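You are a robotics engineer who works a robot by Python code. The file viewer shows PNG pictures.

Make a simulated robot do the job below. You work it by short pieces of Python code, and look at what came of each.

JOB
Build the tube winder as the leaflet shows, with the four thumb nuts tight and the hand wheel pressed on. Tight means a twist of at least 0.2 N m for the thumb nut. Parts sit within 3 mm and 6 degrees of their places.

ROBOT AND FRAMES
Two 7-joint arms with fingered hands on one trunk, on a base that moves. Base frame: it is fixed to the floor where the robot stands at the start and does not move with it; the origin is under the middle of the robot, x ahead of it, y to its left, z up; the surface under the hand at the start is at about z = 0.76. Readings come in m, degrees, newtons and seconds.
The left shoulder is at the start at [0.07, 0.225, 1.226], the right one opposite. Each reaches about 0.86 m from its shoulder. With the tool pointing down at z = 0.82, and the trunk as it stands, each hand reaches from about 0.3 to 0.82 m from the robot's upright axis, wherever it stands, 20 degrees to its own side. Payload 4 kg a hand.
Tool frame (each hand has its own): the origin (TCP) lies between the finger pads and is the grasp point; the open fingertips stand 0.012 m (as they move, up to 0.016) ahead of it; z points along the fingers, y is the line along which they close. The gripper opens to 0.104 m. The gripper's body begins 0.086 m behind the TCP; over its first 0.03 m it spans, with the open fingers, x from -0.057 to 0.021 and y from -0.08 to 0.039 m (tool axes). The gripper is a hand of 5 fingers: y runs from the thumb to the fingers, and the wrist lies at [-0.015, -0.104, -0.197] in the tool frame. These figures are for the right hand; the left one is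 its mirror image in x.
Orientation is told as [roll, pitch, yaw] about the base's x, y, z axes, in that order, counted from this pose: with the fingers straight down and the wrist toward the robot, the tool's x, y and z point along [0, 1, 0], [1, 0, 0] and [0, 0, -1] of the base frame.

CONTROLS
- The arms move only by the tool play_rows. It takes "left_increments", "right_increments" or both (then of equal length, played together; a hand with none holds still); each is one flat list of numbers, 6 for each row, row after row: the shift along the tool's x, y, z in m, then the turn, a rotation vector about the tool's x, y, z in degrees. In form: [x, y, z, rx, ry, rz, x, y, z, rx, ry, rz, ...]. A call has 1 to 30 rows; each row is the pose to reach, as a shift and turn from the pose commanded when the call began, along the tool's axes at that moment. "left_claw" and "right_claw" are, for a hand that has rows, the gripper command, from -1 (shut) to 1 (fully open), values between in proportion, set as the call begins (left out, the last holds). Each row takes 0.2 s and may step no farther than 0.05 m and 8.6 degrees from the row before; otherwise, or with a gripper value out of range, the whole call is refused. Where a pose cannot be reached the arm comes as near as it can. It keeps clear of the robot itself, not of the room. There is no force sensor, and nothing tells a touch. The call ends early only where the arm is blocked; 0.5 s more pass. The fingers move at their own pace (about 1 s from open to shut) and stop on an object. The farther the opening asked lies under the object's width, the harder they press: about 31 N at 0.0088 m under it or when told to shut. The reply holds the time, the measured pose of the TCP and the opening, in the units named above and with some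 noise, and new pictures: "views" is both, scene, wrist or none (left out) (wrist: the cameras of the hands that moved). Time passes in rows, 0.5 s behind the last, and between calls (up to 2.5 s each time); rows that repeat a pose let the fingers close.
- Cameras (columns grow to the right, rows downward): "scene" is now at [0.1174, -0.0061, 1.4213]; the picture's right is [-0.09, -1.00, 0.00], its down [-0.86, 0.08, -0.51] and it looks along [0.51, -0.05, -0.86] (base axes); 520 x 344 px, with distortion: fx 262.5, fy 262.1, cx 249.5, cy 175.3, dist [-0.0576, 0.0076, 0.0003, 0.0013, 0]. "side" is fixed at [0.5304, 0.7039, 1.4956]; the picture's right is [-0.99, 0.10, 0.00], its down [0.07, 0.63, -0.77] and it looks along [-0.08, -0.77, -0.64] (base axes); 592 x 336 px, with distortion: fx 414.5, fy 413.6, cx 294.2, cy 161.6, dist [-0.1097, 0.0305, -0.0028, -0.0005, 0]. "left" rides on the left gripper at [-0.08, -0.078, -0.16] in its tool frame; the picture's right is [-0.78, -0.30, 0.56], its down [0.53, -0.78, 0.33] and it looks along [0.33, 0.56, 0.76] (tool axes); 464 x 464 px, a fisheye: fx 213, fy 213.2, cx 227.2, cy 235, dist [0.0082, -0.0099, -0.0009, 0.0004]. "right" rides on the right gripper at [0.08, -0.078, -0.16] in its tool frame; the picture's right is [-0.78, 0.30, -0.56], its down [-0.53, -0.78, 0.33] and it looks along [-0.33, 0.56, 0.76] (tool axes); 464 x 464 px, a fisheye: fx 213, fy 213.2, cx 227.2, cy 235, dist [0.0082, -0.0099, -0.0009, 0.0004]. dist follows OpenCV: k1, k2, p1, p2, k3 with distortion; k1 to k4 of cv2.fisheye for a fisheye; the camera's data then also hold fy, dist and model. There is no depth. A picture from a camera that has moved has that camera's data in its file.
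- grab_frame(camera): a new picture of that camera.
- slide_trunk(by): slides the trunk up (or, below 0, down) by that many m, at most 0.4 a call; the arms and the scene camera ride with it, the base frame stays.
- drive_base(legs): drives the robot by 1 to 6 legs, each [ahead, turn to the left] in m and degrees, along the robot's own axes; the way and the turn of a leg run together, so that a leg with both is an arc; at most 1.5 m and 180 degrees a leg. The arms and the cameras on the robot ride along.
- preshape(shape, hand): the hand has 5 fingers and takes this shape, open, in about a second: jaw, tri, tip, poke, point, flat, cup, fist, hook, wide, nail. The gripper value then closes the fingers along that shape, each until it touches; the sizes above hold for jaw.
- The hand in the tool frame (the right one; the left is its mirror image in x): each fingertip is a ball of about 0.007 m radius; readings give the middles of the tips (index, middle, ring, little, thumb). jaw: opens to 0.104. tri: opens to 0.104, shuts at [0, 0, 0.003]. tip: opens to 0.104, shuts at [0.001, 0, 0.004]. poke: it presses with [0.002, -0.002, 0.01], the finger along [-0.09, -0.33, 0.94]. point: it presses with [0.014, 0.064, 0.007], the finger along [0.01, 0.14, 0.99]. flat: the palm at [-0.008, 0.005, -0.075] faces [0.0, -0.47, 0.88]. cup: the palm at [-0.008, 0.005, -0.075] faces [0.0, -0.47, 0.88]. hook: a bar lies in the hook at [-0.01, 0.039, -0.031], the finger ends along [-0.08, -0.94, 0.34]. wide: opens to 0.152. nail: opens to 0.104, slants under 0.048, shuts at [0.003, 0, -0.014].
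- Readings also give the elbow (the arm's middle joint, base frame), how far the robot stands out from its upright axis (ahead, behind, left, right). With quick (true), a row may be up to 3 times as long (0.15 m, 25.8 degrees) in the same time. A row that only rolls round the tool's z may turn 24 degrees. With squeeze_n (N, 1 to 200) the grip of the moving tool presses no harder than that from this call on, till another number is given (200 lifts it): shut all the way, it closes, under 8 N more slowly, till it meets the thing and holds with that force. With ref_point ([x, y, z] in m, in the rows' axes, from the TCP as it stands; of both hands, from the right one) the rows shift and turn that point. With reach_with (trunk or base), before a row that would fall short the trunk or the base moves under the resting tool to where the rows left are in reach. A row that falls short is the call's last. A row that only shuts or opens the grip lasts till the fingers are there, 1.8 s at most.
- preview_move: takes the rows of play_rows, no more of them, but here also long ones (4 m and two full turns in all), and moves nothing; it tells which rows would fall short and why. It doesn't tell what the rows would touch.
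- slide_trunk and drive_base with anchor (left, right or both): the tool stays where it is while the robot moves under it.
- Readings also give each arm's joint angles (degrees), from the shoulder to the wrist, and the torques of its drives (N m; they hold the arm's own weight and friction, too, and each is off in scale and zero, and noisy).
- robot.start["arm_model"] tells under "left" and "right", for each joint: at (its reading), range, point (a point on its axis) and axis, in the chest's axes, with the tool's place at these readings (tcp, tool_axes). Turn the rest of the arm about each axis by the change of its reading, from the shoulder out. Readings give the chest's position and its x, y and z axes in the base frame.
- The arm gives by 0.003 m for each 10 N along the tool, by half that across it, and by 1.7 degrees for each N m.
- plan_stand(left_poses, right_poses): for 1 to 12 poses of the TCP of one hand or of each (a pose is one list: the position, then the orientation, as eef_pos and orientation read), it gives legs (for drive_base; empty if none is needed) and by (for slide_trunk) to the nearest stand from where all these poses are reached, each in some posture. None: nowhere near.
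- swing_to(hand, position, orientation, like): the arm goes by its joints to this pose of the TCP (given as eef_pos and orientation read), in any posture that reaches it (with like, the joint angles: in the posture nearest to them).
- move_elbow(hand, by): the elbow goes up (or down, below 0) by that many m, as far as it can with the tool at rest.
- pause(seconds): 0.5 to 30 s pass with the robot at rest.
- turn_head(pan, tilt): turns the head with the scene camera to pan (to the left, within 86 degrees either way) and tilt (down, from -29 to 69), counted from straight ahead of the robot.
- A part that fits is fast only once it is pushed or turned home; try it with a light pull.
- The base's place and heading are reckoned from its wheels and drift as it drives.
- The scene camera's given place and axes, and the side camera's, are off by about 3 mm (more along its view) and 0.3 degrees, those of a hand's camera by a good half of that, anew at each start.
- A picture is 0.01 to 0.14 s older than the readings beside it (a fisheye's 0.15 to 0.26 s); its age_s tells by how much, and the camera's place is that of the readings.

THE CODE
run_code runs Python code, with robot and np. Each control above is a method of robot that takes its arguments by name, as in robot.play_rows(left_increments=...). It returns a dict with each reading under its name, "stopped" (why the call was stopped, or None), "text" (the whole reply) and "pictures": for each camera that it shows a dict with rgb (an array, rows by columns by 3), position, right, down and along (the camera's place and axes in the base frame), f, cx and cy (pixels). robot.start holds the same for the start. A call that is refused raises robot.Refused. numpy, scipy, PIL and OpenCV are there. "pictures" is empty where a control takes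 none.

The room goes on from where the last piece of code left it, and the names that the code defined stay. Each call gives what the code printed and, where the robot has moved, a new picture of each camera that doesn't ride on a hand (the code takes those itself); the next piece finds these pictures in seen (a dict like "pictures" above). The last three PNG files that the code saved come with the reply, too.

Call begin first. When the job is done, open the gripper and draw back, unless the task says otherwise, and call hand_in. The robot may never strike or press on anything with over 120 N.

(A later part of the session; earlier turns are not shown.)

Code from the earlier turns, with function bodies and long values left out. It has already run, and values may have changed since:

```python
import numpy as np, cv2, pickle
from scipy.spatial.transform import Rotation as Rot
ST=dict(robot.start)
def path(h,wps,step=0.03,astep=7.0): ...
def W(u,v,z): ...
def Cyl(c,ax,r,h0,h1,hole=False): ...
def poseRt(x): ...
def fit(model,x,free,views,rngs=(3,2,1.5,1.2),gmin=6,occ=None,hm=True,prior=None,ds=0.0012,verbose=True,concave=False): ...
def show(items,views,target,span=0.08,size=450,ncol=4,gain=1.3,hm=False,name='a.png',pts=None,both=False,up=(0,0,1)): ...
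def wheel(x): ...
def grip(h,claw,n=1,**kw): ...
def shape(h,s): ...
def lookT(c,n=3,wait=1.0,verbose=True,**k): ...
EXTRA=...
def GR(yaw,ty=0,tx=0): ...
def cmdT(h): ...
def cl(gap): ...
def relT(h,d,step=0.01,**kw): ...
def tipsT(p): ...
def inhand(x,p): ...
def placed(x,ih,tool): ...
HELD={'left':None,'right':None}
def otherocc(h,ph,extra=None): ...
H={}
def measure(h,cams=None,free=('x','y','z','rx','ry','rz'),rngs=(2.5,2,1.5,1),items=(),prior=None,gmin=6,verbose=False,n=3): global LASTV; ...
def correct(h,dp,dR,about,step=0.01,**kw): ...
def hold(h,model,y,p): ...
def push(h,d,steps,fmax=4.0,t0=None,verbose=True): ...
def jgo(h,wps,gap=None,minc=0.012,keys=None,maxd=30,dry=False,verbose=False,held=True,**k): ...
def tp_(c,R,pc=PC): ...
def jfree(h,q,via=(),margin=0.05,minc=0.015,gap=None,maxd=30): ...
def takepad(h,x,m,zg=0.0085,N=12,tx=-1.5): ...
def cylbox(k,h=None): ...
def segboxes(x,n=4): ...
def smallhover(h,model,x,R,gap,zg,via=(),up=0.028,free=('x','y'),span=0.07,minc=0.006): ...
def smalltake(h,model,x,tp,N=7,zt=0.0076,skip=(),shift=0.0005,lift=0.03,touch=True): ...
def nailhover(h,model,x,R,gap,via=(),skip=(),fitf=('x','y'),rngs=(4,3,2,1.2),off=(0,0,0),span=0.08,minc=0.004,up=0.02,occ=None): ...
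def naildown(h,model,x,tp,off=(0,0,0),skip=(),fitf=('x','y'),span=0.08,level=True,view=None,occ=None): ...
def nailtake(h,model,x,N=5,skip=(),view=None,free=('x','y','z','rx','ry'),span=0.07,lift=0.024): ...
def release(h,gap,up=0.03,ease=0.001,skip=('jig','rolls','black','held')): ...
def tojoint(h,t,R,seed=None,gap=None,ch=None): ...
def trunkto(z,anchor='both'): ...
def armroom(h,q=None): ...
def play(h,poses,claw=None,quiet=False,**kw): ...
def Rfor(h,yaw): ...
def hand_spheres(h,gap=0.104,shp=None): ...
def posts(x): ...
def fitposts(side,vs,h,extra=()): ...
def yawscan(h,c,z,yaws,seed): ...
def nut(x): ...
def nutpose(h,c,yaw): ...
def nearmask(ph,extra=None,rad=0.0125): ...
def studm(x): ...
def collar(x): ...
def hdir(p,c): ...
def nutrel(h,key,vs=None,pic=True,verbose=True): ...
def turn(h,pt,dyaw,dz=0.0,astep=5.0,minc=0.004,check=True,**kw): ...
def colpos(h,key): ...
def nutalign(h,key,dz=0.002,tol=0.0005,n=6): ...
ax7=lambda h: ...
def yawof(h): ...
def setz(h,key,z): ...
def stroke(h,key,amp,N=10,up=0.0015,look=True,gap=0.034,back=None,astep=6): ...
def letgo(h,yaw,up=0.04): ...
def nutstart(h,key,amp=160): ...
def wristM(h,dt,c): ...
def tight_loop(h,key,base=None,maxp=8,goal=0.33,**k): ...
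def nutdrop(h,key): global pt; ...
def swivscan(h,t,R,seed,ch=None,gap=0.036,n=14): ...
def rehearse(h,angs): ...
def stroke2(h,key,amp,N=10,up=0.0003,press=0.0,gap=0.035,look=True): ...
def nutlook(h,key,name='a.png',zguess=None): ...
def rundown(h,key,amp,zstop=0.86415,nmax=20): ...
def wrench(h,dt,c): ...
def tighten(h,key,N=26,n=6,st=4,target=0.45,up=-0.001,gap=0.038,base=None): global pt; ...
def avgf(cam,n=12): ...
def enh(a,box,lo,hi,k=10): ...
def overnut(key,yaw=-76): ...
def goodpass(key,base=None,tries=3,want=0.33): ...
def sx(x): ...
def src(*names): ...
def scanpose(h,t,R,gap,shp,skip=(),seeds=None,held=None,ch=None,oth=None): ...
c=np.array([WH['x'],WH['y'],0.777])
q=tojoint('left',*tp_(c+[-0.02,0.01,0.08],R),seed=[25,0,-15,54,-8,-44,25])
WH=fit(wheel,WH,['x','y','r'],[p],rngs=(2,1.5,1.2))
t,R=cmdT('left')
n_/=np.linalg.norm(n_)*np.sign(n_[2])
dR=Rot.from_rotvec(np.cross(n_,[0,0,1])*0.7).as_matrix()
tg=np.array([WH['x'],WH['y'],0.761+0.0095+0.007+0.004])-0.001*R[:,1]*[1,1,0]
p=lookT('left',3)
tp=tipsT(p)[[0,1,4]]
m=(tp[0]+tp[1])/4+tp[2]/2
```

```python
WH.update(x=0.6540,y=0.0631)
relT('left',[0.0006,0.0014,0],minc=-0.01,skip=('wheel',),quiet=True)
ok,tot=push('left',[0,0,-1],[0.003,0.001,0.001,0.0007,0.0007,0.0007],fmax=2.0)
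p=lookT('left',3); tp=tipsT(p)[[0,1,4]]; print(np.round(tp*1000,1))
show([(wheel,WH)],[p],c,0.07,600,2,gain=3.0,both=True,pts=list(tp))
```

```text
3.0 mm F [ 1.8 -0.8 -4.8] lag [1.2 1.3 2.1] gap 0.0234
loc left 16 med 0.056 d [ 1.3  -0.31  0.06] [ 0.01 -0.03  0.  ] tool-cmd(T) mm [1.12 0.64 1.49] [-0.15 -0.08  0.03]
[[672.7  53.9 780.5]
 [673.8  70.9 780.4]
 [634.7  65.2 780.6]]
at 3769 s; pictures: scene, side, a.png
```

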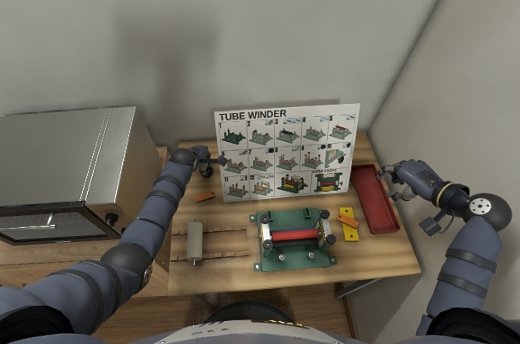

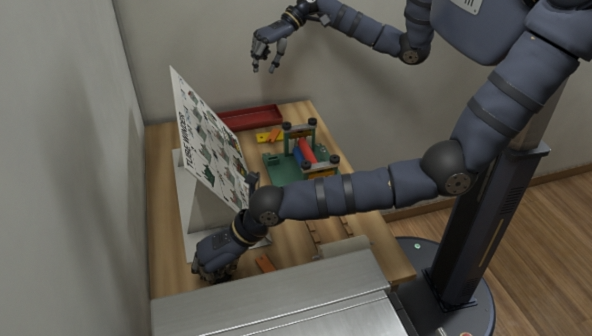

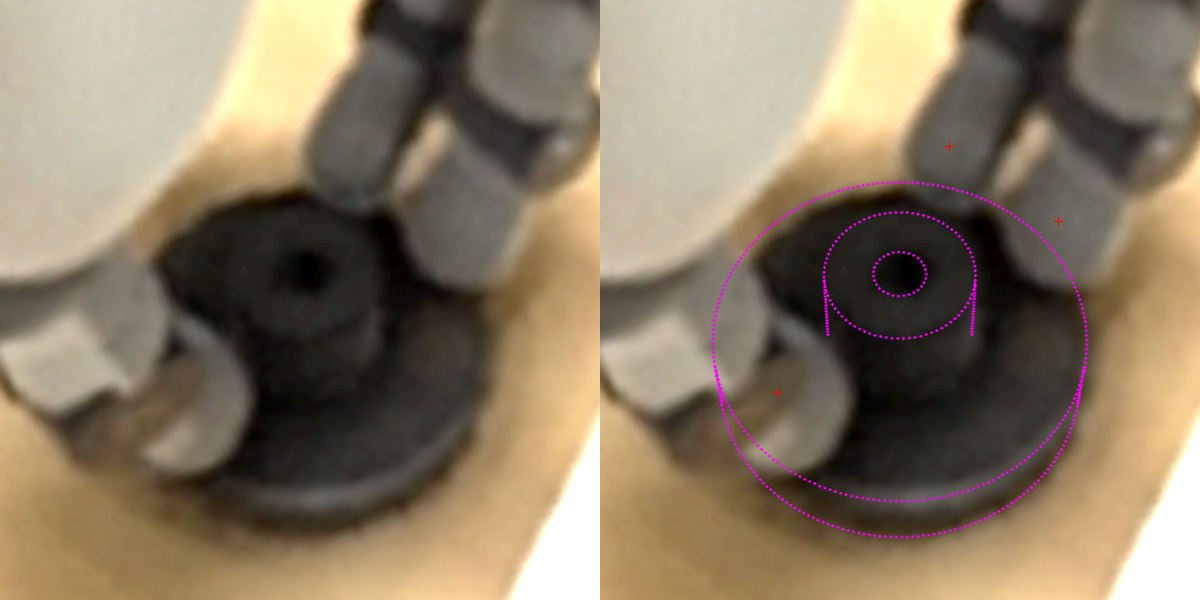

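```python
WH.update(x=0.6540,y=0.0626,h=0.0105)
relT('left',[-0.0005,-0.0008,0.0012],minc=-0.01,skip=('wheel',),quiet=True)
grip('left',-1,1,squeeze_n=4,quiet=True); grip('left',-1,2,squeeze_n=8)
p=lookT('left',3); tp=tipsT(p)[[0,1,4]]; print(np.round(tp*1000,1)); hold('left',wheel,WH,p)
relT('left',[0,0,0.016],step=0.006,minc=-0.01,skip=('wheel','held'),quiet=True)
p2=lookT('left',8); y=placed(WH,H['left'][2],p2['true']); print('gap',ST['left_finger_gap'])
show([(wheel,y)],[p2],poseRt(y)[1]+[0,0,0.012],0.07,600,2,gain=3.0,both=True,pts=list(tipsT(p2)[[0,1,4]]))
```

```text
left pos [0.6353 0.1701 0.7831] ori [-2.5 -1.   4.6] err mm [-0.1  0.4 -0.5] deg [-0.2 -0.1  0.1] gap 0.0095 q [23.7, 1.3, -13.1, 56.5, 0.0, -41.8, 14.2] elb [0.2249, 0.211, 1.0552] t 3771.0
loc left 17 med 0.056 d [ 0.55 -0.1  -0.28] [-0.    0.04 -0.01] tool-cmd(T) mm [0.67 0.45 0.21] [-0.17 -0.07  0.03]
[[662.3  51.8 780.4]
 [664.7  68.8 779.6]
 [639.2  63.9 780.1]]
loc left 22 med 0.068 d [ 0.43  1.3  -0.07] [-0.02  0.08  0.  ] tool-cmd(T) mm [ 0.78  0.4  -0.28] [-0.18 -0.08  0.02]
gap 0.0095
at 3774 s; pictures: scene, side, a.png
```

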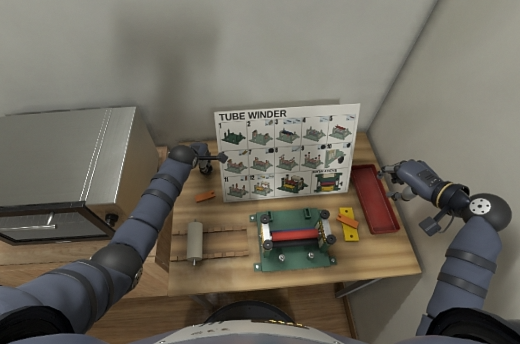

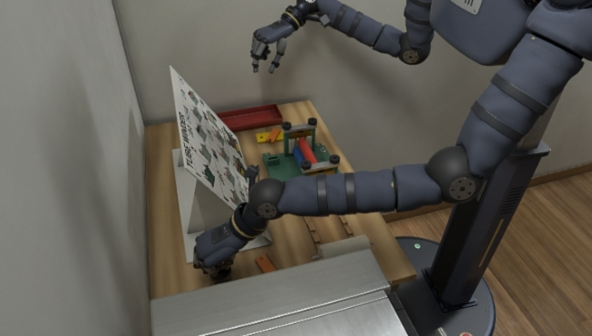

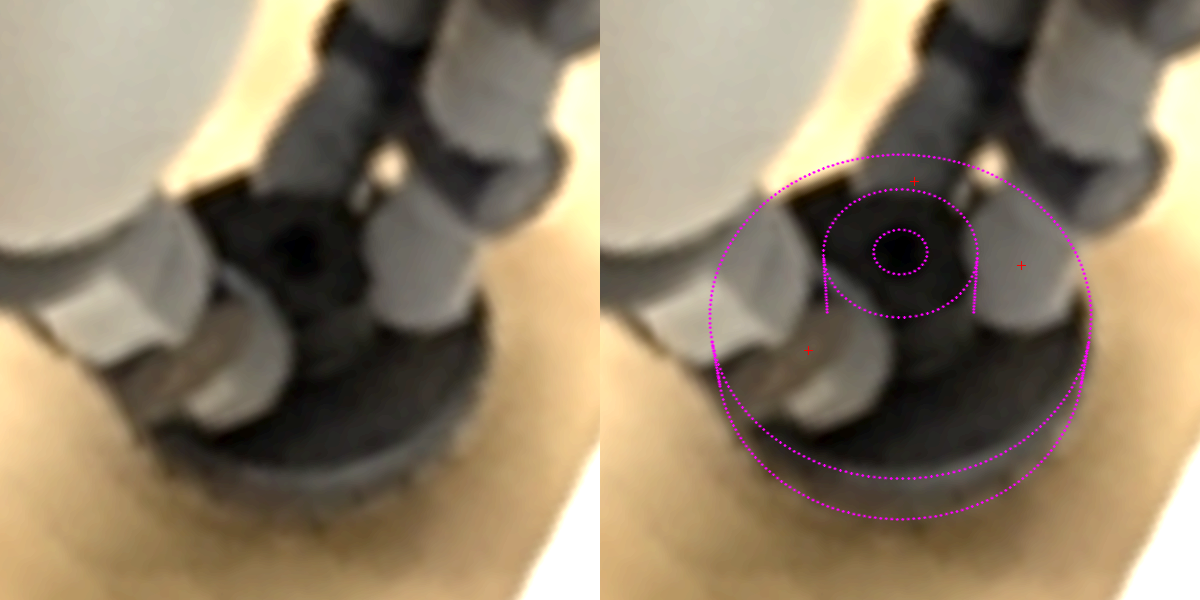

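```python
del EXTRA['wheel']
relT('left',[-0.01,0.01,0.06],step=0.012,minc=0.005,quiet=True)
def rz_(a): return Rot.from_euler('z',a,degrees=True).as_matrix()
ihL=H['left'][2]; print(np.round(ihL[0]*1000,1),np.round(ihL[1],2))
CH=np.array([0.46,-0.09,0.93]); hd=np.array([0,np.cos(np.radians(45)),np.sin(np.radians(45))])
PR_=np.array([0,0,0.0015])
def handS(h,t,R,gap,shp): 
    S=hand_spheres(h,gap,shp); return S[:,:3]@R.T+t,S[:,3]
for psi in(-90,-60,-45,-30,0,30,60):
    RL=GR(0,-45,0)@rz_(psi); tL=CH-RL@(ihL[0]+ihL[1]@[0,0,0.00525])
    bL=scanpose('left',tL,RL,0.012,'tri')
    out=[]
    for tx in(0,-20,20):
        RR=GR(0,45,0)@Rot.from_euler('x',tx,degrees=True).as_matrix(); tR=CH-RR@PR_
        A,ra=handS('left',tL,RL,0.012,'tri'); B,rb=handS('right',tR,RR,0.044,'tri')
        out.append(round(1000*(np.linalg.norm(A[:,None]-B[None],axis=2)-ra[:,None]-rb[None]).min(),1))
    print(psi,np.round(RL[:,1],2),None if bL is None else (np.round(bL[1]),bL[2],bL[3]),out)
for tx in(0,-20,20):
    RR=GR(0,45,0)@Rot.from_euler('x',tx,degrees=True).as_matrix(); b=scanpose('right',CH-RR@PR_,RR,0.044,'tri'); print(tx,None if b is None else (np.round(b[1]),b[2],b[3]))
```

```text
[ 1.   0.3 22.8] [[ 0.09  1.   -0.04]
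 [ 1.   -0.09  0.02]
 [ 0.01 -0.04 -1.  ]]
-90 [ 0.    0.71 -0.71] None [np.float64(7.8), np.float64(9.0), np.float64(2.7)]
-60 [ 0.5   0.61 -0.61] (array([  9.,   4., -32., 110.,   6., -95., 106.]), {}, 20) [np.float64(0.7), np.float64(5.1), np.float64(-1.0)]
-45 [ 0.71  0.5  -0.5 ] (array([  2.,   3., -29., 113.,   2., -84.,  90.]), {'self': 45}, 26) [np.float64(-0.7), np.float64(1.6), np.float64(-0.3)]
-30 [ 0.87  0.35 -0.35] (array([ -2.,   3., -26., 115.,   3., -72.,  75.]), {}, 26) [np.float64(-0.8), np.float64(-0.5), np.float64(3.0)]
0 [1. 0. 0.] (array([ -5.,  12., -26., 113.,  19., -48.,  46.]), {}, 31) [np.float64(1.9), np.float64(0.6), np.float64(-0.2)]
30 [ 0.87 -0.35  0.35] (array([  1.,  25., -34., 105.,  53., -27.,   6.]), {}, 39) [np.float64(0.5), np.float64(0.3), np.float64(2.6)]
60 [ 0.5  -0.61  0.61] (array([  0.,  13., -17.,  95.,  87., -51., -58.]), {}, 36) [np.float64(4.6), np.float64(1.1), np.float64(9.5)]
0 (array([ -7.,   2., -11., 108.,  37., -58.,  15.]), {}, 25)
-20 (array([-13.,  13., -25., 110.,   8., -26.,  47.]), {'jig': 41}, 34)
20 (array([ 13.,  21., -29.,  97.,  57., -64.,  27.]), {}, 44)
at 3776 s; pictures: scene, side
```

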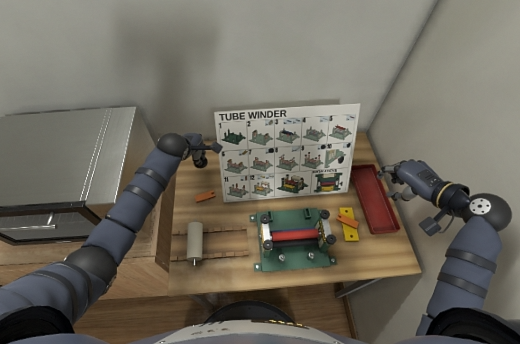

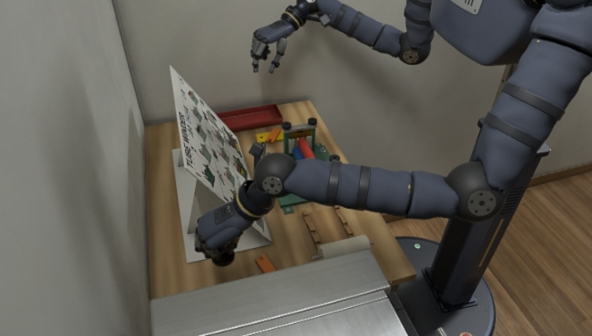

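```python
for psi in(60,70,80,90,100):
    RL=GR(0,-45,0)@rz_(psi); tL=CH-RL@(ihL[0]+ihL[1]@[0,0,0.00525])
    bL=scanpose('left',tL,RL,0.012,'tri',seeds=[[0,13,-17,95,87,-51,-58],[30,30,-70,100,60,-30,0]])
    out=[]
    for tx in(0,10,20):
        RR=GR(0,45,0)@Rot.from_euler('x',tx,degrees=True).as_matrix(); tR=CH-RR@PR_
        o=[]
        for gl,gr in((0.012,0.044),(0.012,0.06),(0.022,0.044)):
            A,ra=handS('left',tL,RL,gl,'tri'); B,rb=handS('right',tR,RR,gr,'tri')
            o.append(round(float(1000*(np.linalg.norm(A[:,None]-B[None],axis=2)-ra[:,None]-rb[None]).min()),1))
        out.append(o)
    print(psi,None if bL is None else (np.round(bL[1]),bL[2],bL[3]),out)
```

```text
60 (array([  2.,  18., -23.,  95.,  92., -45., -58.]), {}, 41) [[4.6, 11.6, 5.1], [7.0, 13.8, 8.1], [9.5, 16.3, 11.4]]
70 (array([  5.,  17., -22.,  91.,  96., -52., -70.]), {}, 40) [[7.0, 13.8, 8.1], [9.5, 16.3, 11.4], [11.7, 18.5, 13.1]]
80 (array([  7.,  16., -21.,  87.,  99., -60., -80.]), {'oven': 37}, 39) [[9.5, 16.3, 11.4], [11.7, 18.5, 13.1], [9.6, 16.4, 10.1]]
90 (array([  7.,  -2.,   0.,  83.,  80., -85., -89.]), {'self': 33}, 21) [[11.7, 18.5, 13.1], [9.6, 16.4, 10.1], [8.0, 14.5, 7.4]]
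100 (array([ 14.,  14., -21.,  80., 100., -73., -97.]), {'oven': 31}, 37) [[9.6, 16.4, 10.1], [8.0, 14.5, 7.4], [6.7, 12.7, 5.3]]
at 3776 s; pictures: none, as the robot has not moved
```

```python
grip('left',-1,1,squeeze_n=10,quiet=True)
RL=GR(0,-45,0)@rz_(65); tL=CH-RL@(ihL[0]+ihL[1]@[0,0,0.00525])
jgo('left',[tp_([0.58,0.08,0.90],GR(-5,-10,0))],minc=0.015)
qL=tojoint('left',tL,RL,seed=[3,18,-23,93,94,-48,-64])
jfree('left',qL,maxd=20)
shape('right','tri'); grip('right',cl(0.064),2,quiet=True)
RR=GR(0,45,0)@Rot.from_euler('x',12,degrees=True).as_matrix(); tR=CH-RR@PR_
qR=tojoint('right',tR-0.06*RR[:,2],RR,seed=[5,15,-22,100,50,-60,20])
jfree('right',qR)
vs=[lookT('left',5),lookT('right',5)]; y=placed(WH,H['left'][2],vs[0]['true'])
show([(wheel,y)],vs,CH,0.08,500,2,gain=2.5,both=True)
```

```text
path clearance mm {}
  end q [ 10.   2.  -3.  97.   9. -69.   7.] elbow [0.18  0.182 1.027] ik 0.0
  dt 1.2 chest 1.3491 elbow mm 26 err [ 1.   0.7 -0.8] {}
  dt 0.8 chest 1.3478 elbow mm 27 err [-0.2 -0.6  0.8] {}
left at [0.58  0.081 0.903] [-10.  -0.  -5.] q [9.8, 6.6, -8.2, 97.2, 10.9, -67.6, 12.0] chest 1.3478 {}
left ik 0.0 [ -1.   1.  -4.  93.  78. -67. -65.] {}
path clearance mm {}
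  dt 1.2 chest 1.3489 elbow mm 26 err [ 0.1  0.8 -0.9] {}
  dt 1.1 chest 1.349 elbow mm 28 err [-0.2  0.3  0.5] {}
  dt 1.0 chest 1.3504 elbow mm 43 err [ 0.1 -0.6 -0.8] {}
  dt 1.2 chest 1.3504 elbow mm 48 err [-0.3 -1.  -0.2] {}
left at [ 0.459 -0.078  0.942] [-22.9 -39.9 -56.6] q [0.6, 9.4, -13.2, 92.7, 86.4, -57.8, -64.3] chest 1.3504 {}
right ik 0.0001 [  7.  19. -17. 106.  53. -67.  26.] {'arm': 34}
path clearance mm {'rwall': (38, 0), 'arm': (34, 15)}
right at [ 0.473 -0.133  0.973] [45.6  8.4  8.5] q [7.7, 19.8, -17.2, 106.1, 54.0, -67.2, 26.0] chest 1.3492 {}
loc left 28 med 0.047 d [ 0.56  0.56 -0.01] [-0.04  0.04  0.02] tool-cmd(T) mm [ 0.56  0.09 -0.17] [-0.18  0.19 -0.07]
loc right 84 med 0.063 d [0.02 0.57 0.96] [-0.04  0.09 -0.01] tool-cmd(T) mm [0.67 1.1  0.06] [0.17 0.06 0.17]
at 3790 s; pictures: scene, side, a.png
```

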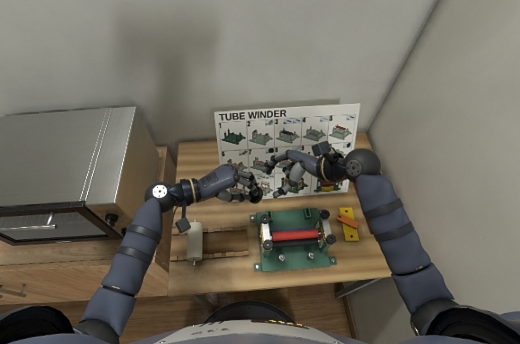

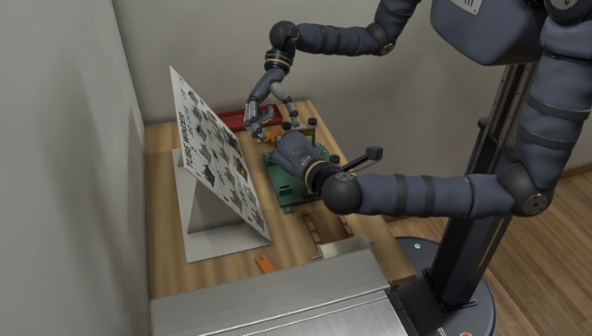

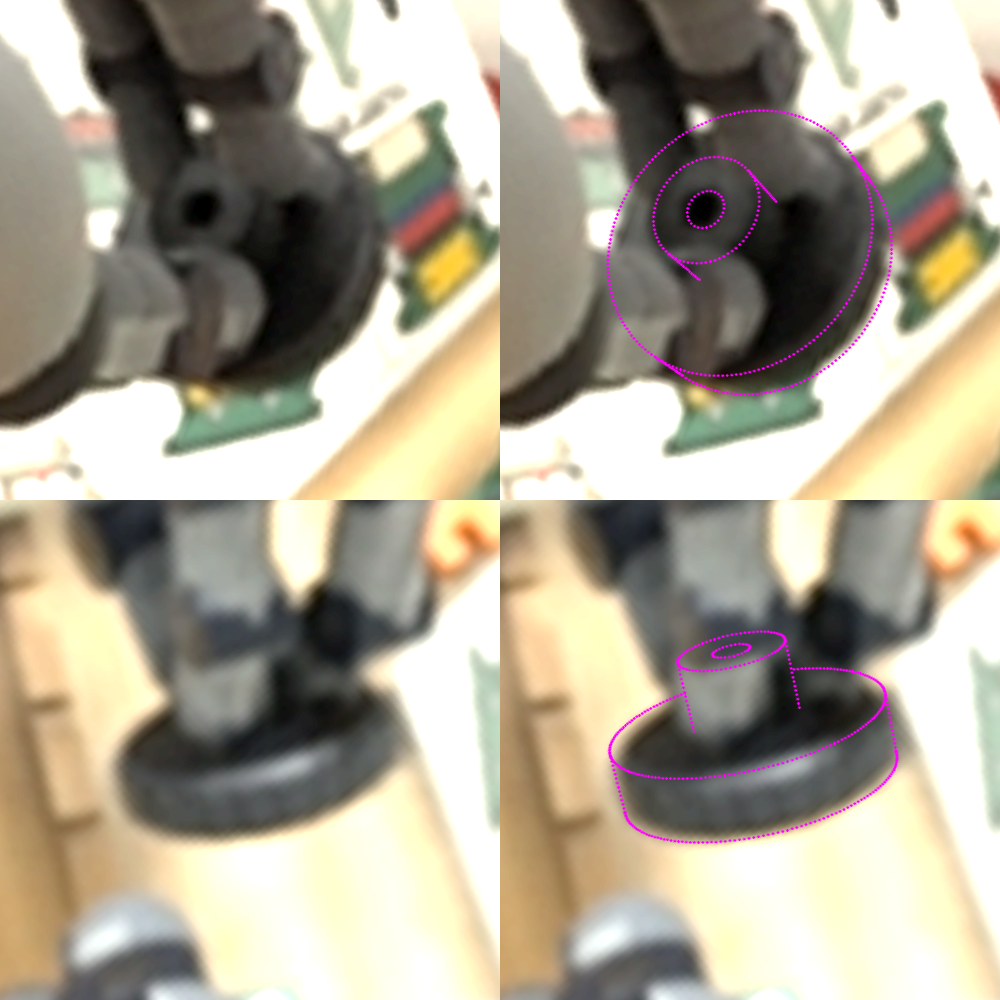

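```python
def wheel2(x): return [Cyl([0,0,0],2,x['r']-x['c'],0,x['h']),Cyl([0,0,0],2,x['r'],x['c'],x['h']-x['c']),Cyl([0,0,0],2,x['rh'],x['h']-.001,x['hh']),Cyl([0,0,0],2,x['ri'],x['h'],x['hh'],True)]
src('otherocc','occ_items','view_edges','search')
WH.update(c=0.002,r=0.0225)
H['left']=(wheel2,WH,H['left'][2])
y,vs,chg=measure('left',free=('x','y','z','rx','ry'),rngs=(4,3,2,1.5),verbose=True,n=6,prior={'x':0.003,'y':0.003,'z':0.003,'rx':5,'ry':5})
y=fit(wheel2,y,['x','y','z','rx','ry','r','h','c'],vs,rngs=(2,1.5,1),occ=otherocc('left',vs[0],None))
show([(wheel2,y)],vs,CH,0.07,500,2,gain=2.0,both=True)
print(np.round(poseRt(y)[0][:,2],3),hd)
```

```text
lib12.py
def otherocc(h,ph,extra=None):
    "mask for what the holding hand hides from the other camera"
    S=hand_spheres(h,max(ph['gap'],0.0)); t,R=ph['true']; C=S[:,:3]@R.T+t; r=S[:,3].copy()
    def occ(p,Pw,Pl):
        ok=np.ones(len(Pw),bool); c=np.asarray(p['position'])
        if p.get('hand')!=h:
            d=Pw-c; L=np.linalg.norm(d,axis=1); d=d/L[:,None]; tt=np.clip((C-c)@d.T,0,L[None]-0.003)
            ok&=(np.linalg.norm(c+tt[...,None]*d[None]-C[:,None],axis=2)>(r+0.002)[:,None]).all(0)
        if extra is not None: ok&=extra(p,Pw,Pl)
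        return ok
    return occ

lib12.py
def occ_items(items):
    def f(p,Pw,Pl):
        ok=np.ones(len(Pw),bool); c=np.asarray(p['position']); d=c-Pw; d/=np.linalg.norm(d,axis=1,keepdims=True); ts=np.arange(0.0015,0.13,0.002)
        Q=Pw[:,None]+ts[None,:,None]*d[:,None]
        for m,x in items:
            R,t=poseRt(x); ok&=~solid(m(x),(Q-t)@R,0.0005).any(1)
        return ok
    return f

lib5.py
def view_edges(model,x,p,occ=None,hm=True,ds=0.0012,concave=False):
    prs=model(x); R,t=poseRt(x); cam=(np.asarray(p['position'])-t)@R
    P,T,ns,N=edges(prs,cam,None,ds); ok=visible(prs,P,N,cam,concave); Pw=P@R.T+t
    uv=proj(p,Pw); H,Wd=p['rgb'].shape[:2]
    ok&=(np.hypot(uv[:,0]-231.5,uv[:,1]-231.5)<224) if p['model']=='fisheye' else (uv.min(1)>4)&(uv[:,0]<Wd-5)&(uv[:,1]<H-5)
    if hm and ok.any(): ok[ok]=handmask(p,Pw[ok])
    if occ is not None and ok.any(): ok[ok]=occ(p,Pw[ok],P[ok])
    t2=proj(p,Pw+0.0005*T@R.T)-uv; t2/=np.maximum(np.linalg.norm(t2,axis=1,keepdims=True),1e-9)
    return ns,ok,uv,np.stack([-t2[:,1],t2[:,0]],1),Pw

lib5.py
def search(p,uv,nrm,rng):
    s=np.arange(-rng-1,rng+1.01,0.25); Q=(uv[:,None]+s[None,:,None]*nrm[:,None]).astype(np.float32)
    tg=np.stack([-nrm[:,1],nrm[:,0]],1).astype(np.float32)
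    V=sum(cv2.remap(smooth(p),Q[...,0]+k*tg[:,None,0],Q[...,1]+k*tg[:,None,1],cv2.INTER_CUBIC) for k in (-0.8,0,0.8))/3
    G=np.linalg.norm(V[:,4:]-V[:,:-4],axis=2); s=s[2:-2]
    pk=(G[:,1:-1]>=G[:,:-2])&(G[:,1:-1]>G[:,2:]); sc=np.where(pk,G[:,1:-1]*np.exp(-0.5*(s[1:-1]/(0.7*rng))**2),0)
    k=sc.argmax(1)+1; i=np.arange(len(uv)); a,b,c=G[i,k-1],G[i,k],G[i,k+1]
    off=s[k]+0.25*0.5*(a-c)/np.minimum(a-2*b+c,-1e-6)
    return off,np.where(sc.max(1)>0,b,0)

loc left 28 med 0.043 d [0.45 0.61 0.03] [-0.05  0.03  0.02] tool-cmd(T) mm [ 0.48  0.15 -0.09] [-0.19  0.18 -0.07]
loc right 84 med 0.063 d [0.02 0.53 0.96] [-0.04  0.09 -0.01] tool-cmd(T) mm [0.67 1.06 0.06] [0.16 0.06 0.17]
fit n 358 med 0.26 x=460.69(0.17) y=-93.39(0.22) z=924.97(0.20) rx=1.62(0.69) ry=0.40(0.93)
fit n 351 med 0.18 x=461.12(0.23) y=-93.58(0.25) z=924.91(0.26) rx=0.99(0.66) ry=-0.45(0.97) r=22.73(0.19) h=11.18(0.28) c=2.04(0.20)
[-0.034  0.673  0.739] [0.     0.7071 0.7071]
at 3791 s; pictures: scene, side, a.png
```

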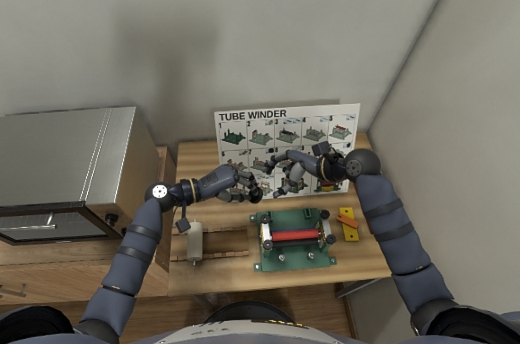

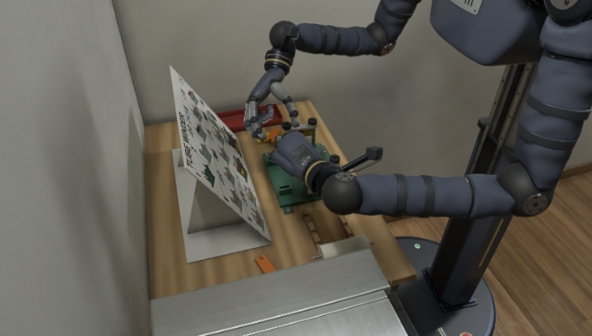

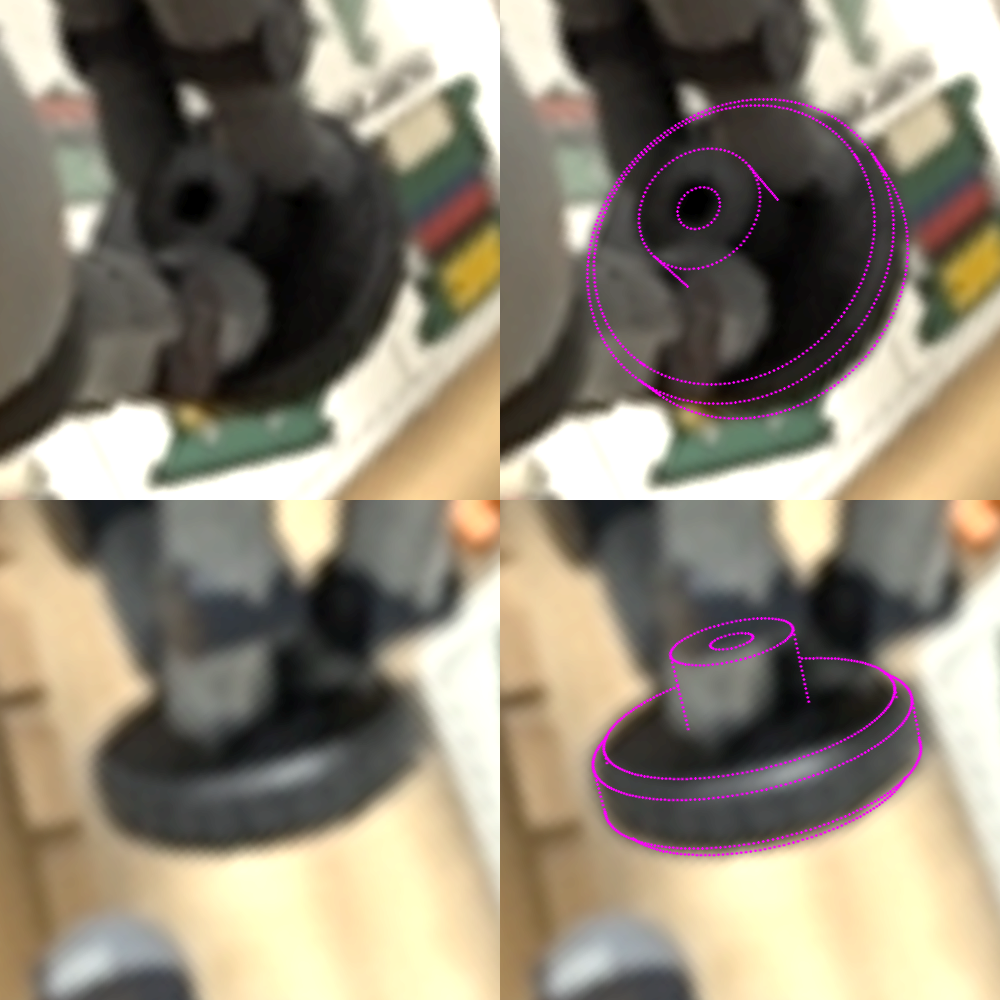

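```python
WH.update(r=0.0227,h=0.0112,c=0.002,hh=0.0228)
y.update(hh=0.0228); H['left']=(wheel2,y,inhand(y,vs[0]))
Rw,tw=poseRt(y); ax=Rw[:,2]; cw=tw+ax*0.0056
t,R=cmdT('right'); dR=Rot.from_rotvec(np.cross(R[:,0],ax)).as_matrix(); RR=dR@R
off=vs[1]['true'][0]-t; print('true-cmd',np.round(off*1000,1),'tips',np.round(vs[1]['tips']*1000,1))
jgo('right',[(cw-RR@PR_-off-0.03*RR[:,2],RR),(cw-RR@PR_-off,RR)],minc=0.004,step=0.015)
def wherein(h,vs,y):
    v=vs[0] if vs[0]['hand']==h else vs[1]; Rw,tw=poseRt(y); P=(tipsT(v)[[0,1,4]]-tw)@Rw
    t,R=v['true']; print('tips axial',np.round(P[:,2]*1000,1),'radial',np.round(np.hypot(P[:,0],P[:,1])*1000,1),'disc centre in tool',np.round((tw+Rw[:,2]*0.0056-t)@R*1000,1),'axis',np.round(Rw[:,2]@R,3))
y,vs,chg=measure('left',free=('x','y','z','rx','ry'),rngs=(2.5,2,1.5,1),verbose=True,n=5)
wherein('right',vs,y)
show([(wheel2,y)],vs,CH,0.10,500,2,gain=2.0,both=True,pts=list(tipsT(vs[1])[[0,1,4]]))
```

```text
true-cmd [0.7 1.1 0.1] tips [[  7.9  39.5   4. ]
 [ -9.3  38.9   3.4]
 [-25.3  -6.7 -55.2]
 [-36.   -7.7 -60.9]
 [  0.5 -39.7   2. ]]
path clearance mm {'arm': (15, 5)}
  end q [  4.  15. -20. 101.  53. -59.  20.] elbow [ 0.104 -0.353  1.032] ik 0.0002
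right at [ 0.46  -0.092  0.93 ] [48.1  6.6 10.3] q [4.3, 15.7, -20.7, 100.9, 53.4, -59.4, 19.7] chest 1.3492 {}
loc left 27 med 0.04 d [ 0.51  0.48 -0.03] [-0.04  0.03  0.  ] tool-cmd(T) mm [ 0.49  0.08 -0.15] [-0.19  0.18 -0.09]
loc right 83 med 0.063 d [0.46 1.21 0.6 ] [ 0.02  0.08 -0.01] tool-cmd(T) mm [-0.06  1.09 -0.16] [0.05 0.22 0.21]
fit n 338 med 0.19 x=461.10(0.15) y=-93.51(0.19) z=924.78(0.23) rx=0.55(0.50) ry=0.13(0.74)
tips axial [13.5 -3.7  6.1] radial [38.8 38.2 40.5] disc centre in tool [-0.   0.8  1.3] axis [ 1.    -0.    -0.009]
at 3793 s; pictures: scene, side, a.png
```

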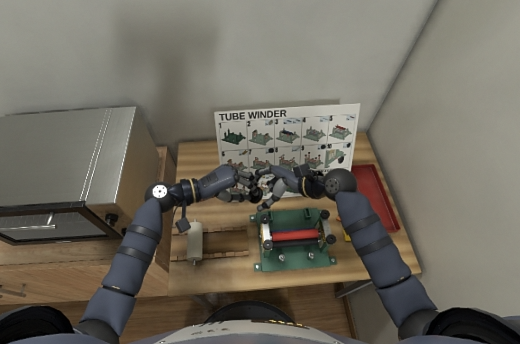

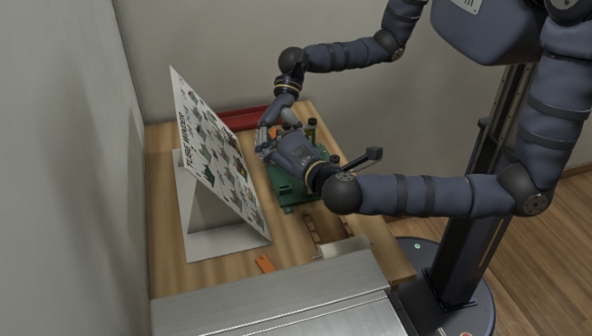

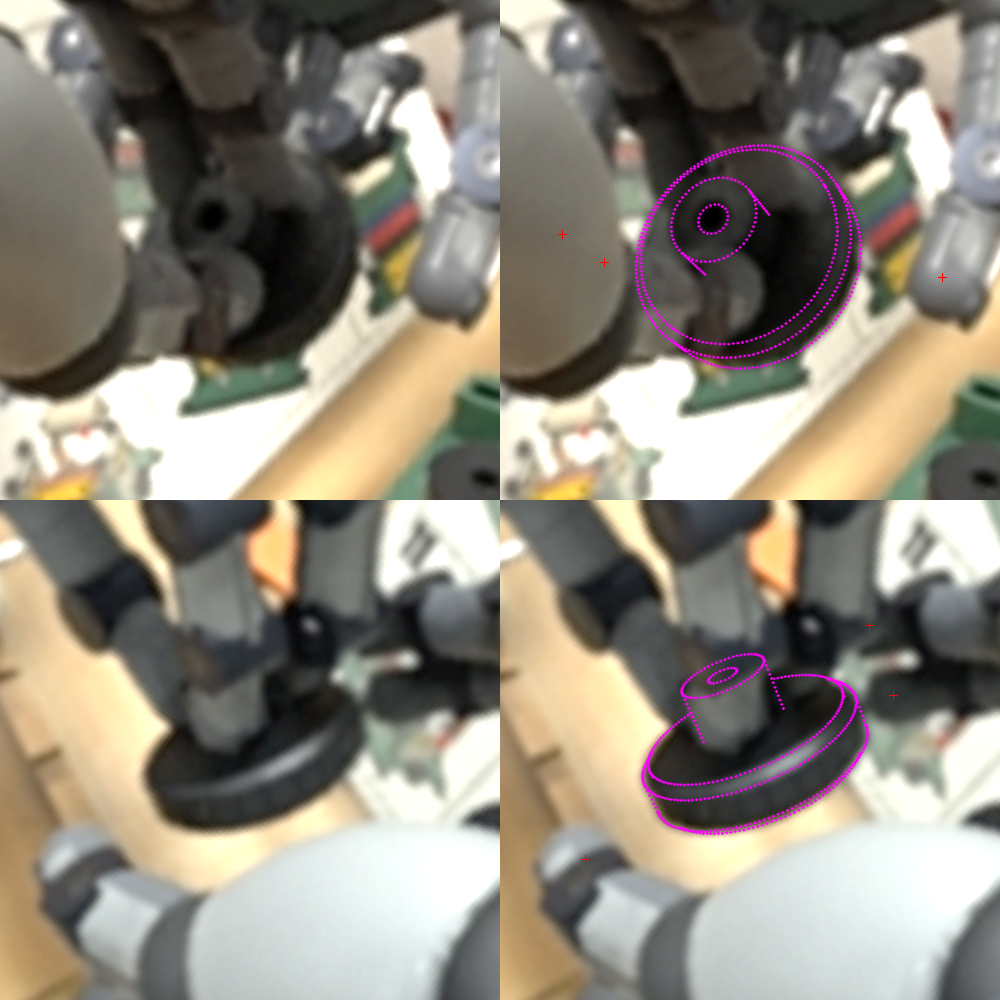

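```python
grip('right',cl(0.050),1,quiet=True)
grip('right',-1,2,squeeze_n=4); grip('right',-1,2,squeeze_n=8)
y,vs,chg=measure('left',free=('x','y','z','rx','ry'),rngs=(2.5,2,1.5,1),verbose=True,n=5); print(chg)
wherein('right',vs,y)
show([(wheel2,y)],vs,CH,0.10,500,2,gain=2.0,both=True,pts=list(tipsT(vs[1])[[0,1,4]]))
```

```text
right pos [ 0.4723 -0.0134  0.9298] ori [48.2  6.8 20. ] err mm [ 0.9  0.7 -0.3] deg [0.  0.2 0.2] gap 0.0428 q [4.3, 15.7, -20.7, 100.9, 53.3, -59.4, 19.8] elb [0.1648, -0.3323, 1.0323] t 3795.4
right pos [ 0.472  -0.0136  0.9299] ori [48.2  6.7 20.1] err mm [ 0.6  0.5 -0.2] deg [0.1 0.1 0.3] gap 0.0384 q [4.3, 15.7, -20.7, 100.9, 53.4, -59.4, 19.8] elb [0.1647, -0.3325, 1.0301] t 3796.3
loc left 27 med 0.039 d [ 0.47  0.6  -0.01] [-0.04  0.03  0.01] tool-cmd(T) mm [ 0.58  0.2  -0.13] [-0.19  0.17 -0.09]
loc right 84 med 0.061 d [0.41 1.39 0.74] [ 0.01  0.07 -0.  ] tool-cmd(T) mm [-0.13  1.05 -0.13] [0.04 0.22 0.23]
fit n 283 med 0.23 x=460.97(0.22) y=-93.69(0.21) z=925.14(0.22) rx=-1.36(0.53) ry=0.56(0.89)
0.0004952575138471938
tips axial [15.  -3.5  5. ] radial [23.9 27.4 27.3] disc centre in tool [0.1 0.7 1.1] axis [1.    0.012 0.012]
at 3797 s; pictures: scene, side, a.png
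```

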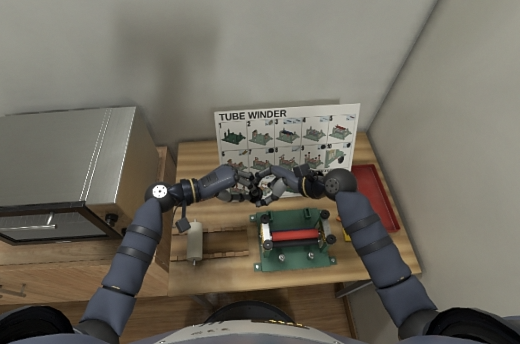

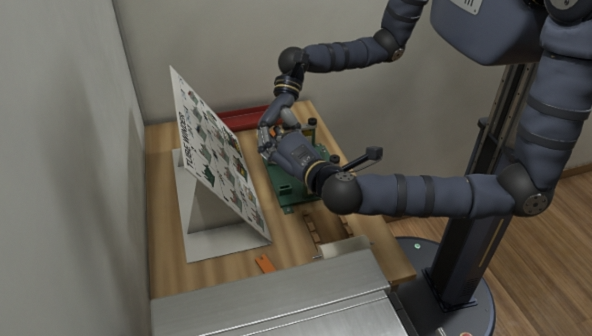

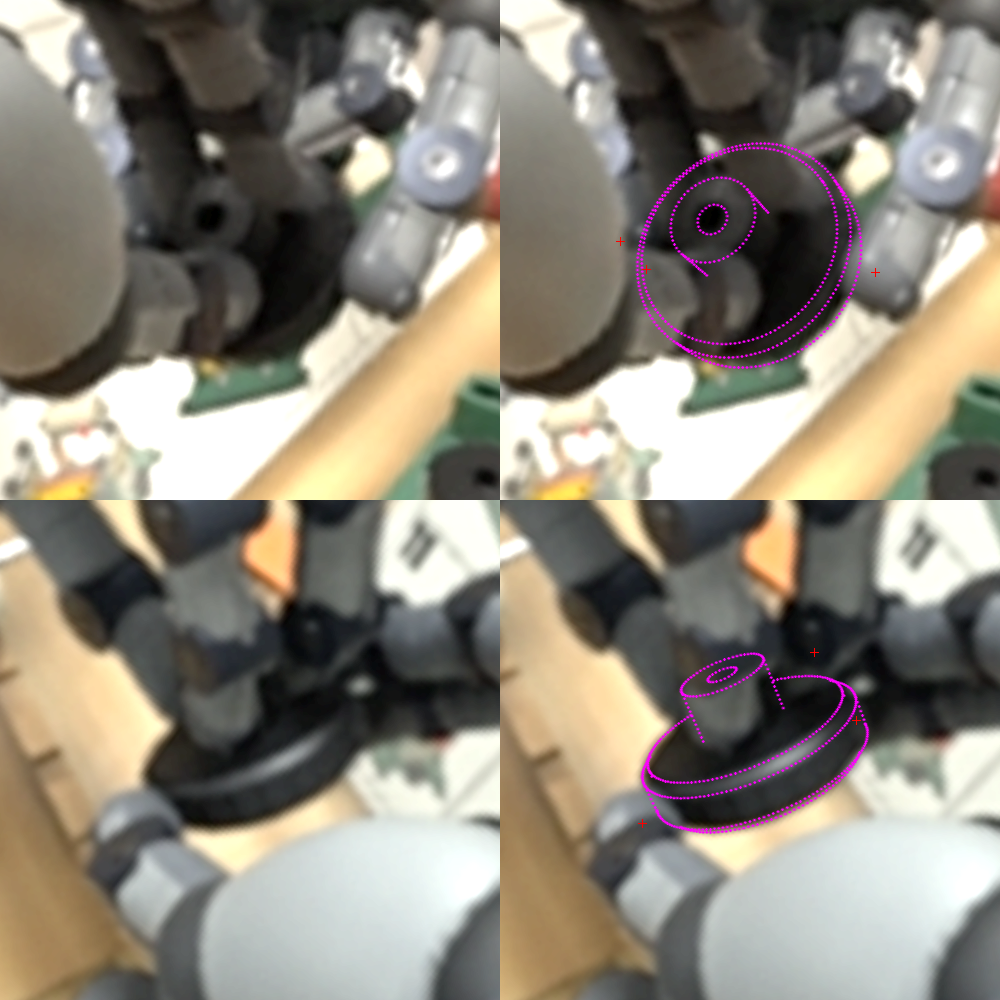

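```python
grip('left',-1,3,squeeze_n=1)
y,vs,chg=measure('left',free=('x','y','z','rx','ry'),rngs=(2.5,2,1.5,1),verbose=True,n=5); print(chg)
wherein('right',vs,y)
grip('left',cl(0.014),3)
y,vs,chg=measure('left',free=('x','y','z','rx','ry'),rngs=(2.5,2,1.5,1),verbose=True,n=5); print(chg)
wherein('right',vs,y); print(ST['right_finger_gap'])
show([(wheel2,y)],vs,CH,0.10,500,2,gain=2.0,both=True,pts=list(tipsT(vs[1])[[0,1,4]]))
```

```text
left pos [ 0.4672 -0.0013  0.9423] ori [-23.1 -39.9 -47.1] err mm [-0.5 -1.1 -0.1] deg [-0.1  0.1 -0.2] gap 0.0102 q [0.7, 9.4, -13.2, 92.7, 86.4, -57.8, -64.2] elb [0.0946, 0.2449, 1.0213] t 3798.3
loc left 27 med 0.048 d [ 0.47  0.71 -0.05] [-0.06  0.03  0.01] tool-cmd(T) mm [ 0.64  0.3  -0.01] [-0.2   0.17 -0.08]
loc right 84 med 0.062 d [0.41 1.44 0.72] [ 0.01  0.08 -0.  ] tool-cmd(T) mm [-0.24  1.1  -0.26] [0.03 0.22 0.24]
fit n 265 med 0.24 x=460.67(0.24) y=-93.95(0.22) z=925.07(0.25) rx=-0.67(0.53) ry=-0.51(0.91)
0.0005481444253596642
tips axial [15.1 -3.4  5.2] radial [24.2 27.7 27. ] disc centre in tool [-0.   0.5  0.9] axis [1.    0.008 0.025]
left pos [ 0.4671 -0.0014  0.9424] ori [-23.2 -39.9 -47.1] err mm [-0.6 -1.2 -0. ] deg [-0.2  0.1 -0.2] gap 0.0132 q [0.6, 9.4, -13.2, 92.8, 86.4, -57.8, -64.1] elb [0.0946, 0.2449, 1.0213] t 3800.0
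loc left 24 med 0.042 d [ 0.37  0.55 -0.04] [-0.06  0.04  0.01] tool-cmd(T) mm [0.52 0.28 0.05] [-0.2   0.19 -0.07]
loc right 84 med 0.062 d [0.41 1.48 0.73] [ 0.02  0.07 -0.01] tool-cmd(T) mm [-0.09  1.09 -0.25] [0.03 0.22 0.21]
fit n 295 med 0.24 x=461.05(0.23) y=-93.85(0.23) z=925.00(0.23) rx=-0.34(0.54) ry=-0.13(0.90)
0.000536865509051683
tips axial [14.2 -3.4  7.2] radial [22.4 27.4 27.3] disc centre in tool [-0.   0.7  1. ] axis [0.999 0.008 0.031]
0.0378
at 3801 s; pictures: scene, side, a.png
```

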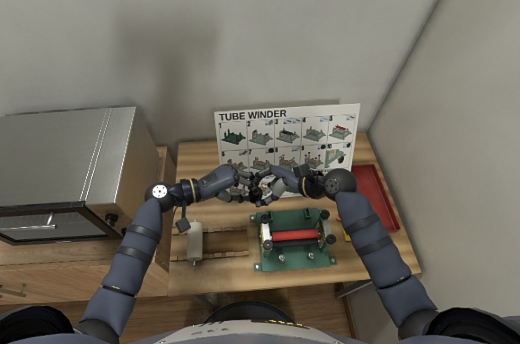

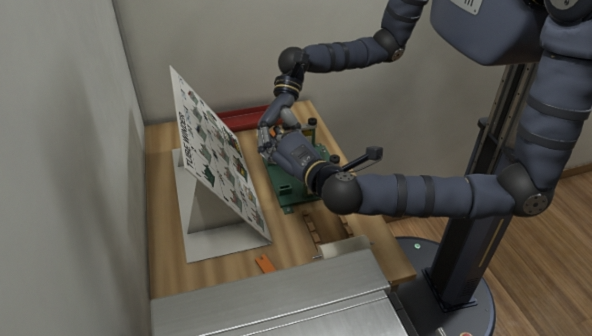

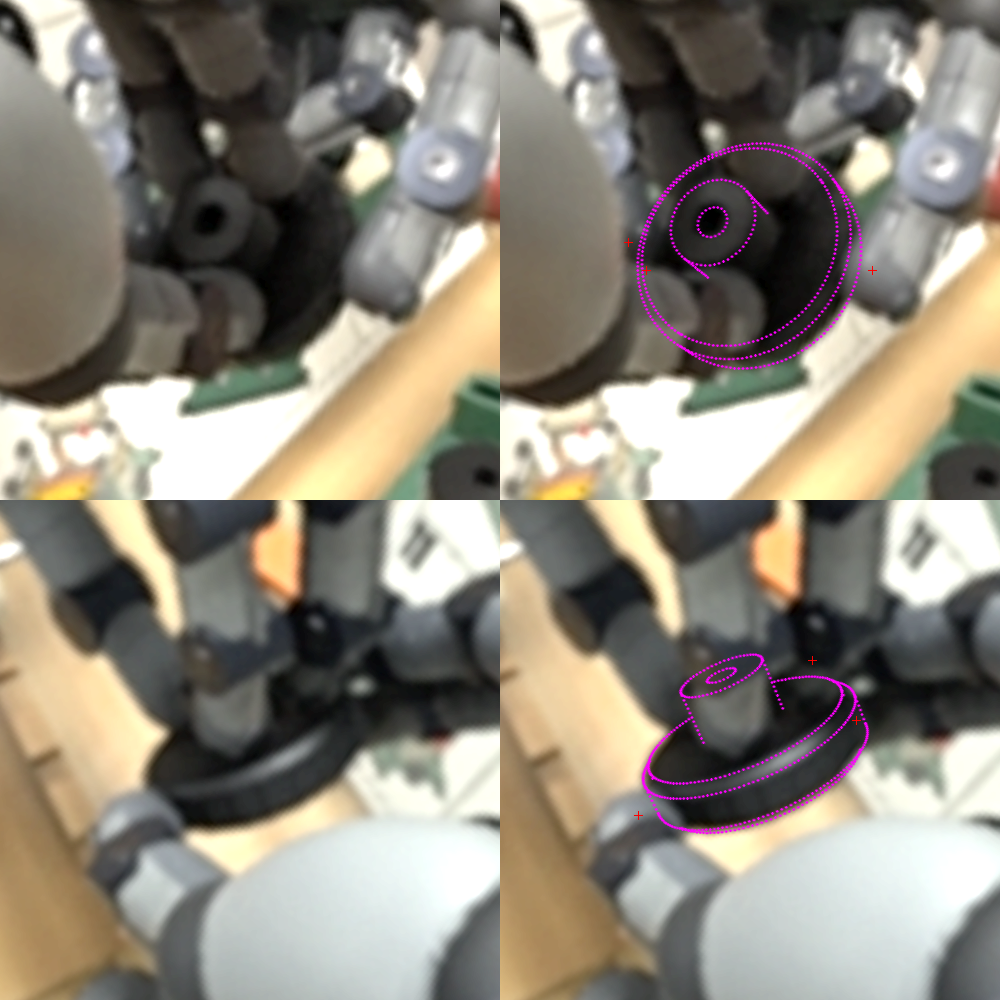

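```python
grip('left',cl(0.024),2,quiet=True)
hold('right',wheel2,y,vs[1]); HELD['left']=None; H['left']=None
t,R=cmdT('left')
play('left',path('left',[(W(*(t-0.035*R[:,2])),None)],step=0.007),quiet=True)
y,vs,chg=measure('right',free=('x','y','z','rx','ry'),rngs=(2.5,2,1.5,1),verbose=True,n=8); print(chg)
wherein('right',vs,y); print(ST['right_finger_gap'])
show([(wheel2,y)],vs,CH,0.08,500,2,gain=2.5,both=True,pts=list(tipsT(vs[0])[[0,1,4]]))
```

```text
loc right 84 med 0.06 d [0.46 1.37 0.66] [ 0.01  0.07 -0.  ] tool-cmd(T) mm [-0.07  1.1  -0.22] [0.03 0.23 0.21]
loc left 24 med 0.033 d [ 0.33  0.55 -0.32] [-0.    0.01  0.01] tool-cmd(T) mm [ 1.05  0.72 -0.48] [-0.16  0.25 -0.12]
fit n 504 med 0.25 x=461.71(0.16) y=-93.76(0.13) z=925.15(0.13) rx=1.44(0.38) ry=-0.21(0.67)
0.0006627033793008129
tips axial [13.8 -3.8  4. ] radial [22.  26.8 28.5] disc centre in tool [0.1 1.3 0.7] axis [ 1.    -0.     0.007]
0.0385
at 3804 s; pictures: scene, side, a.png
```

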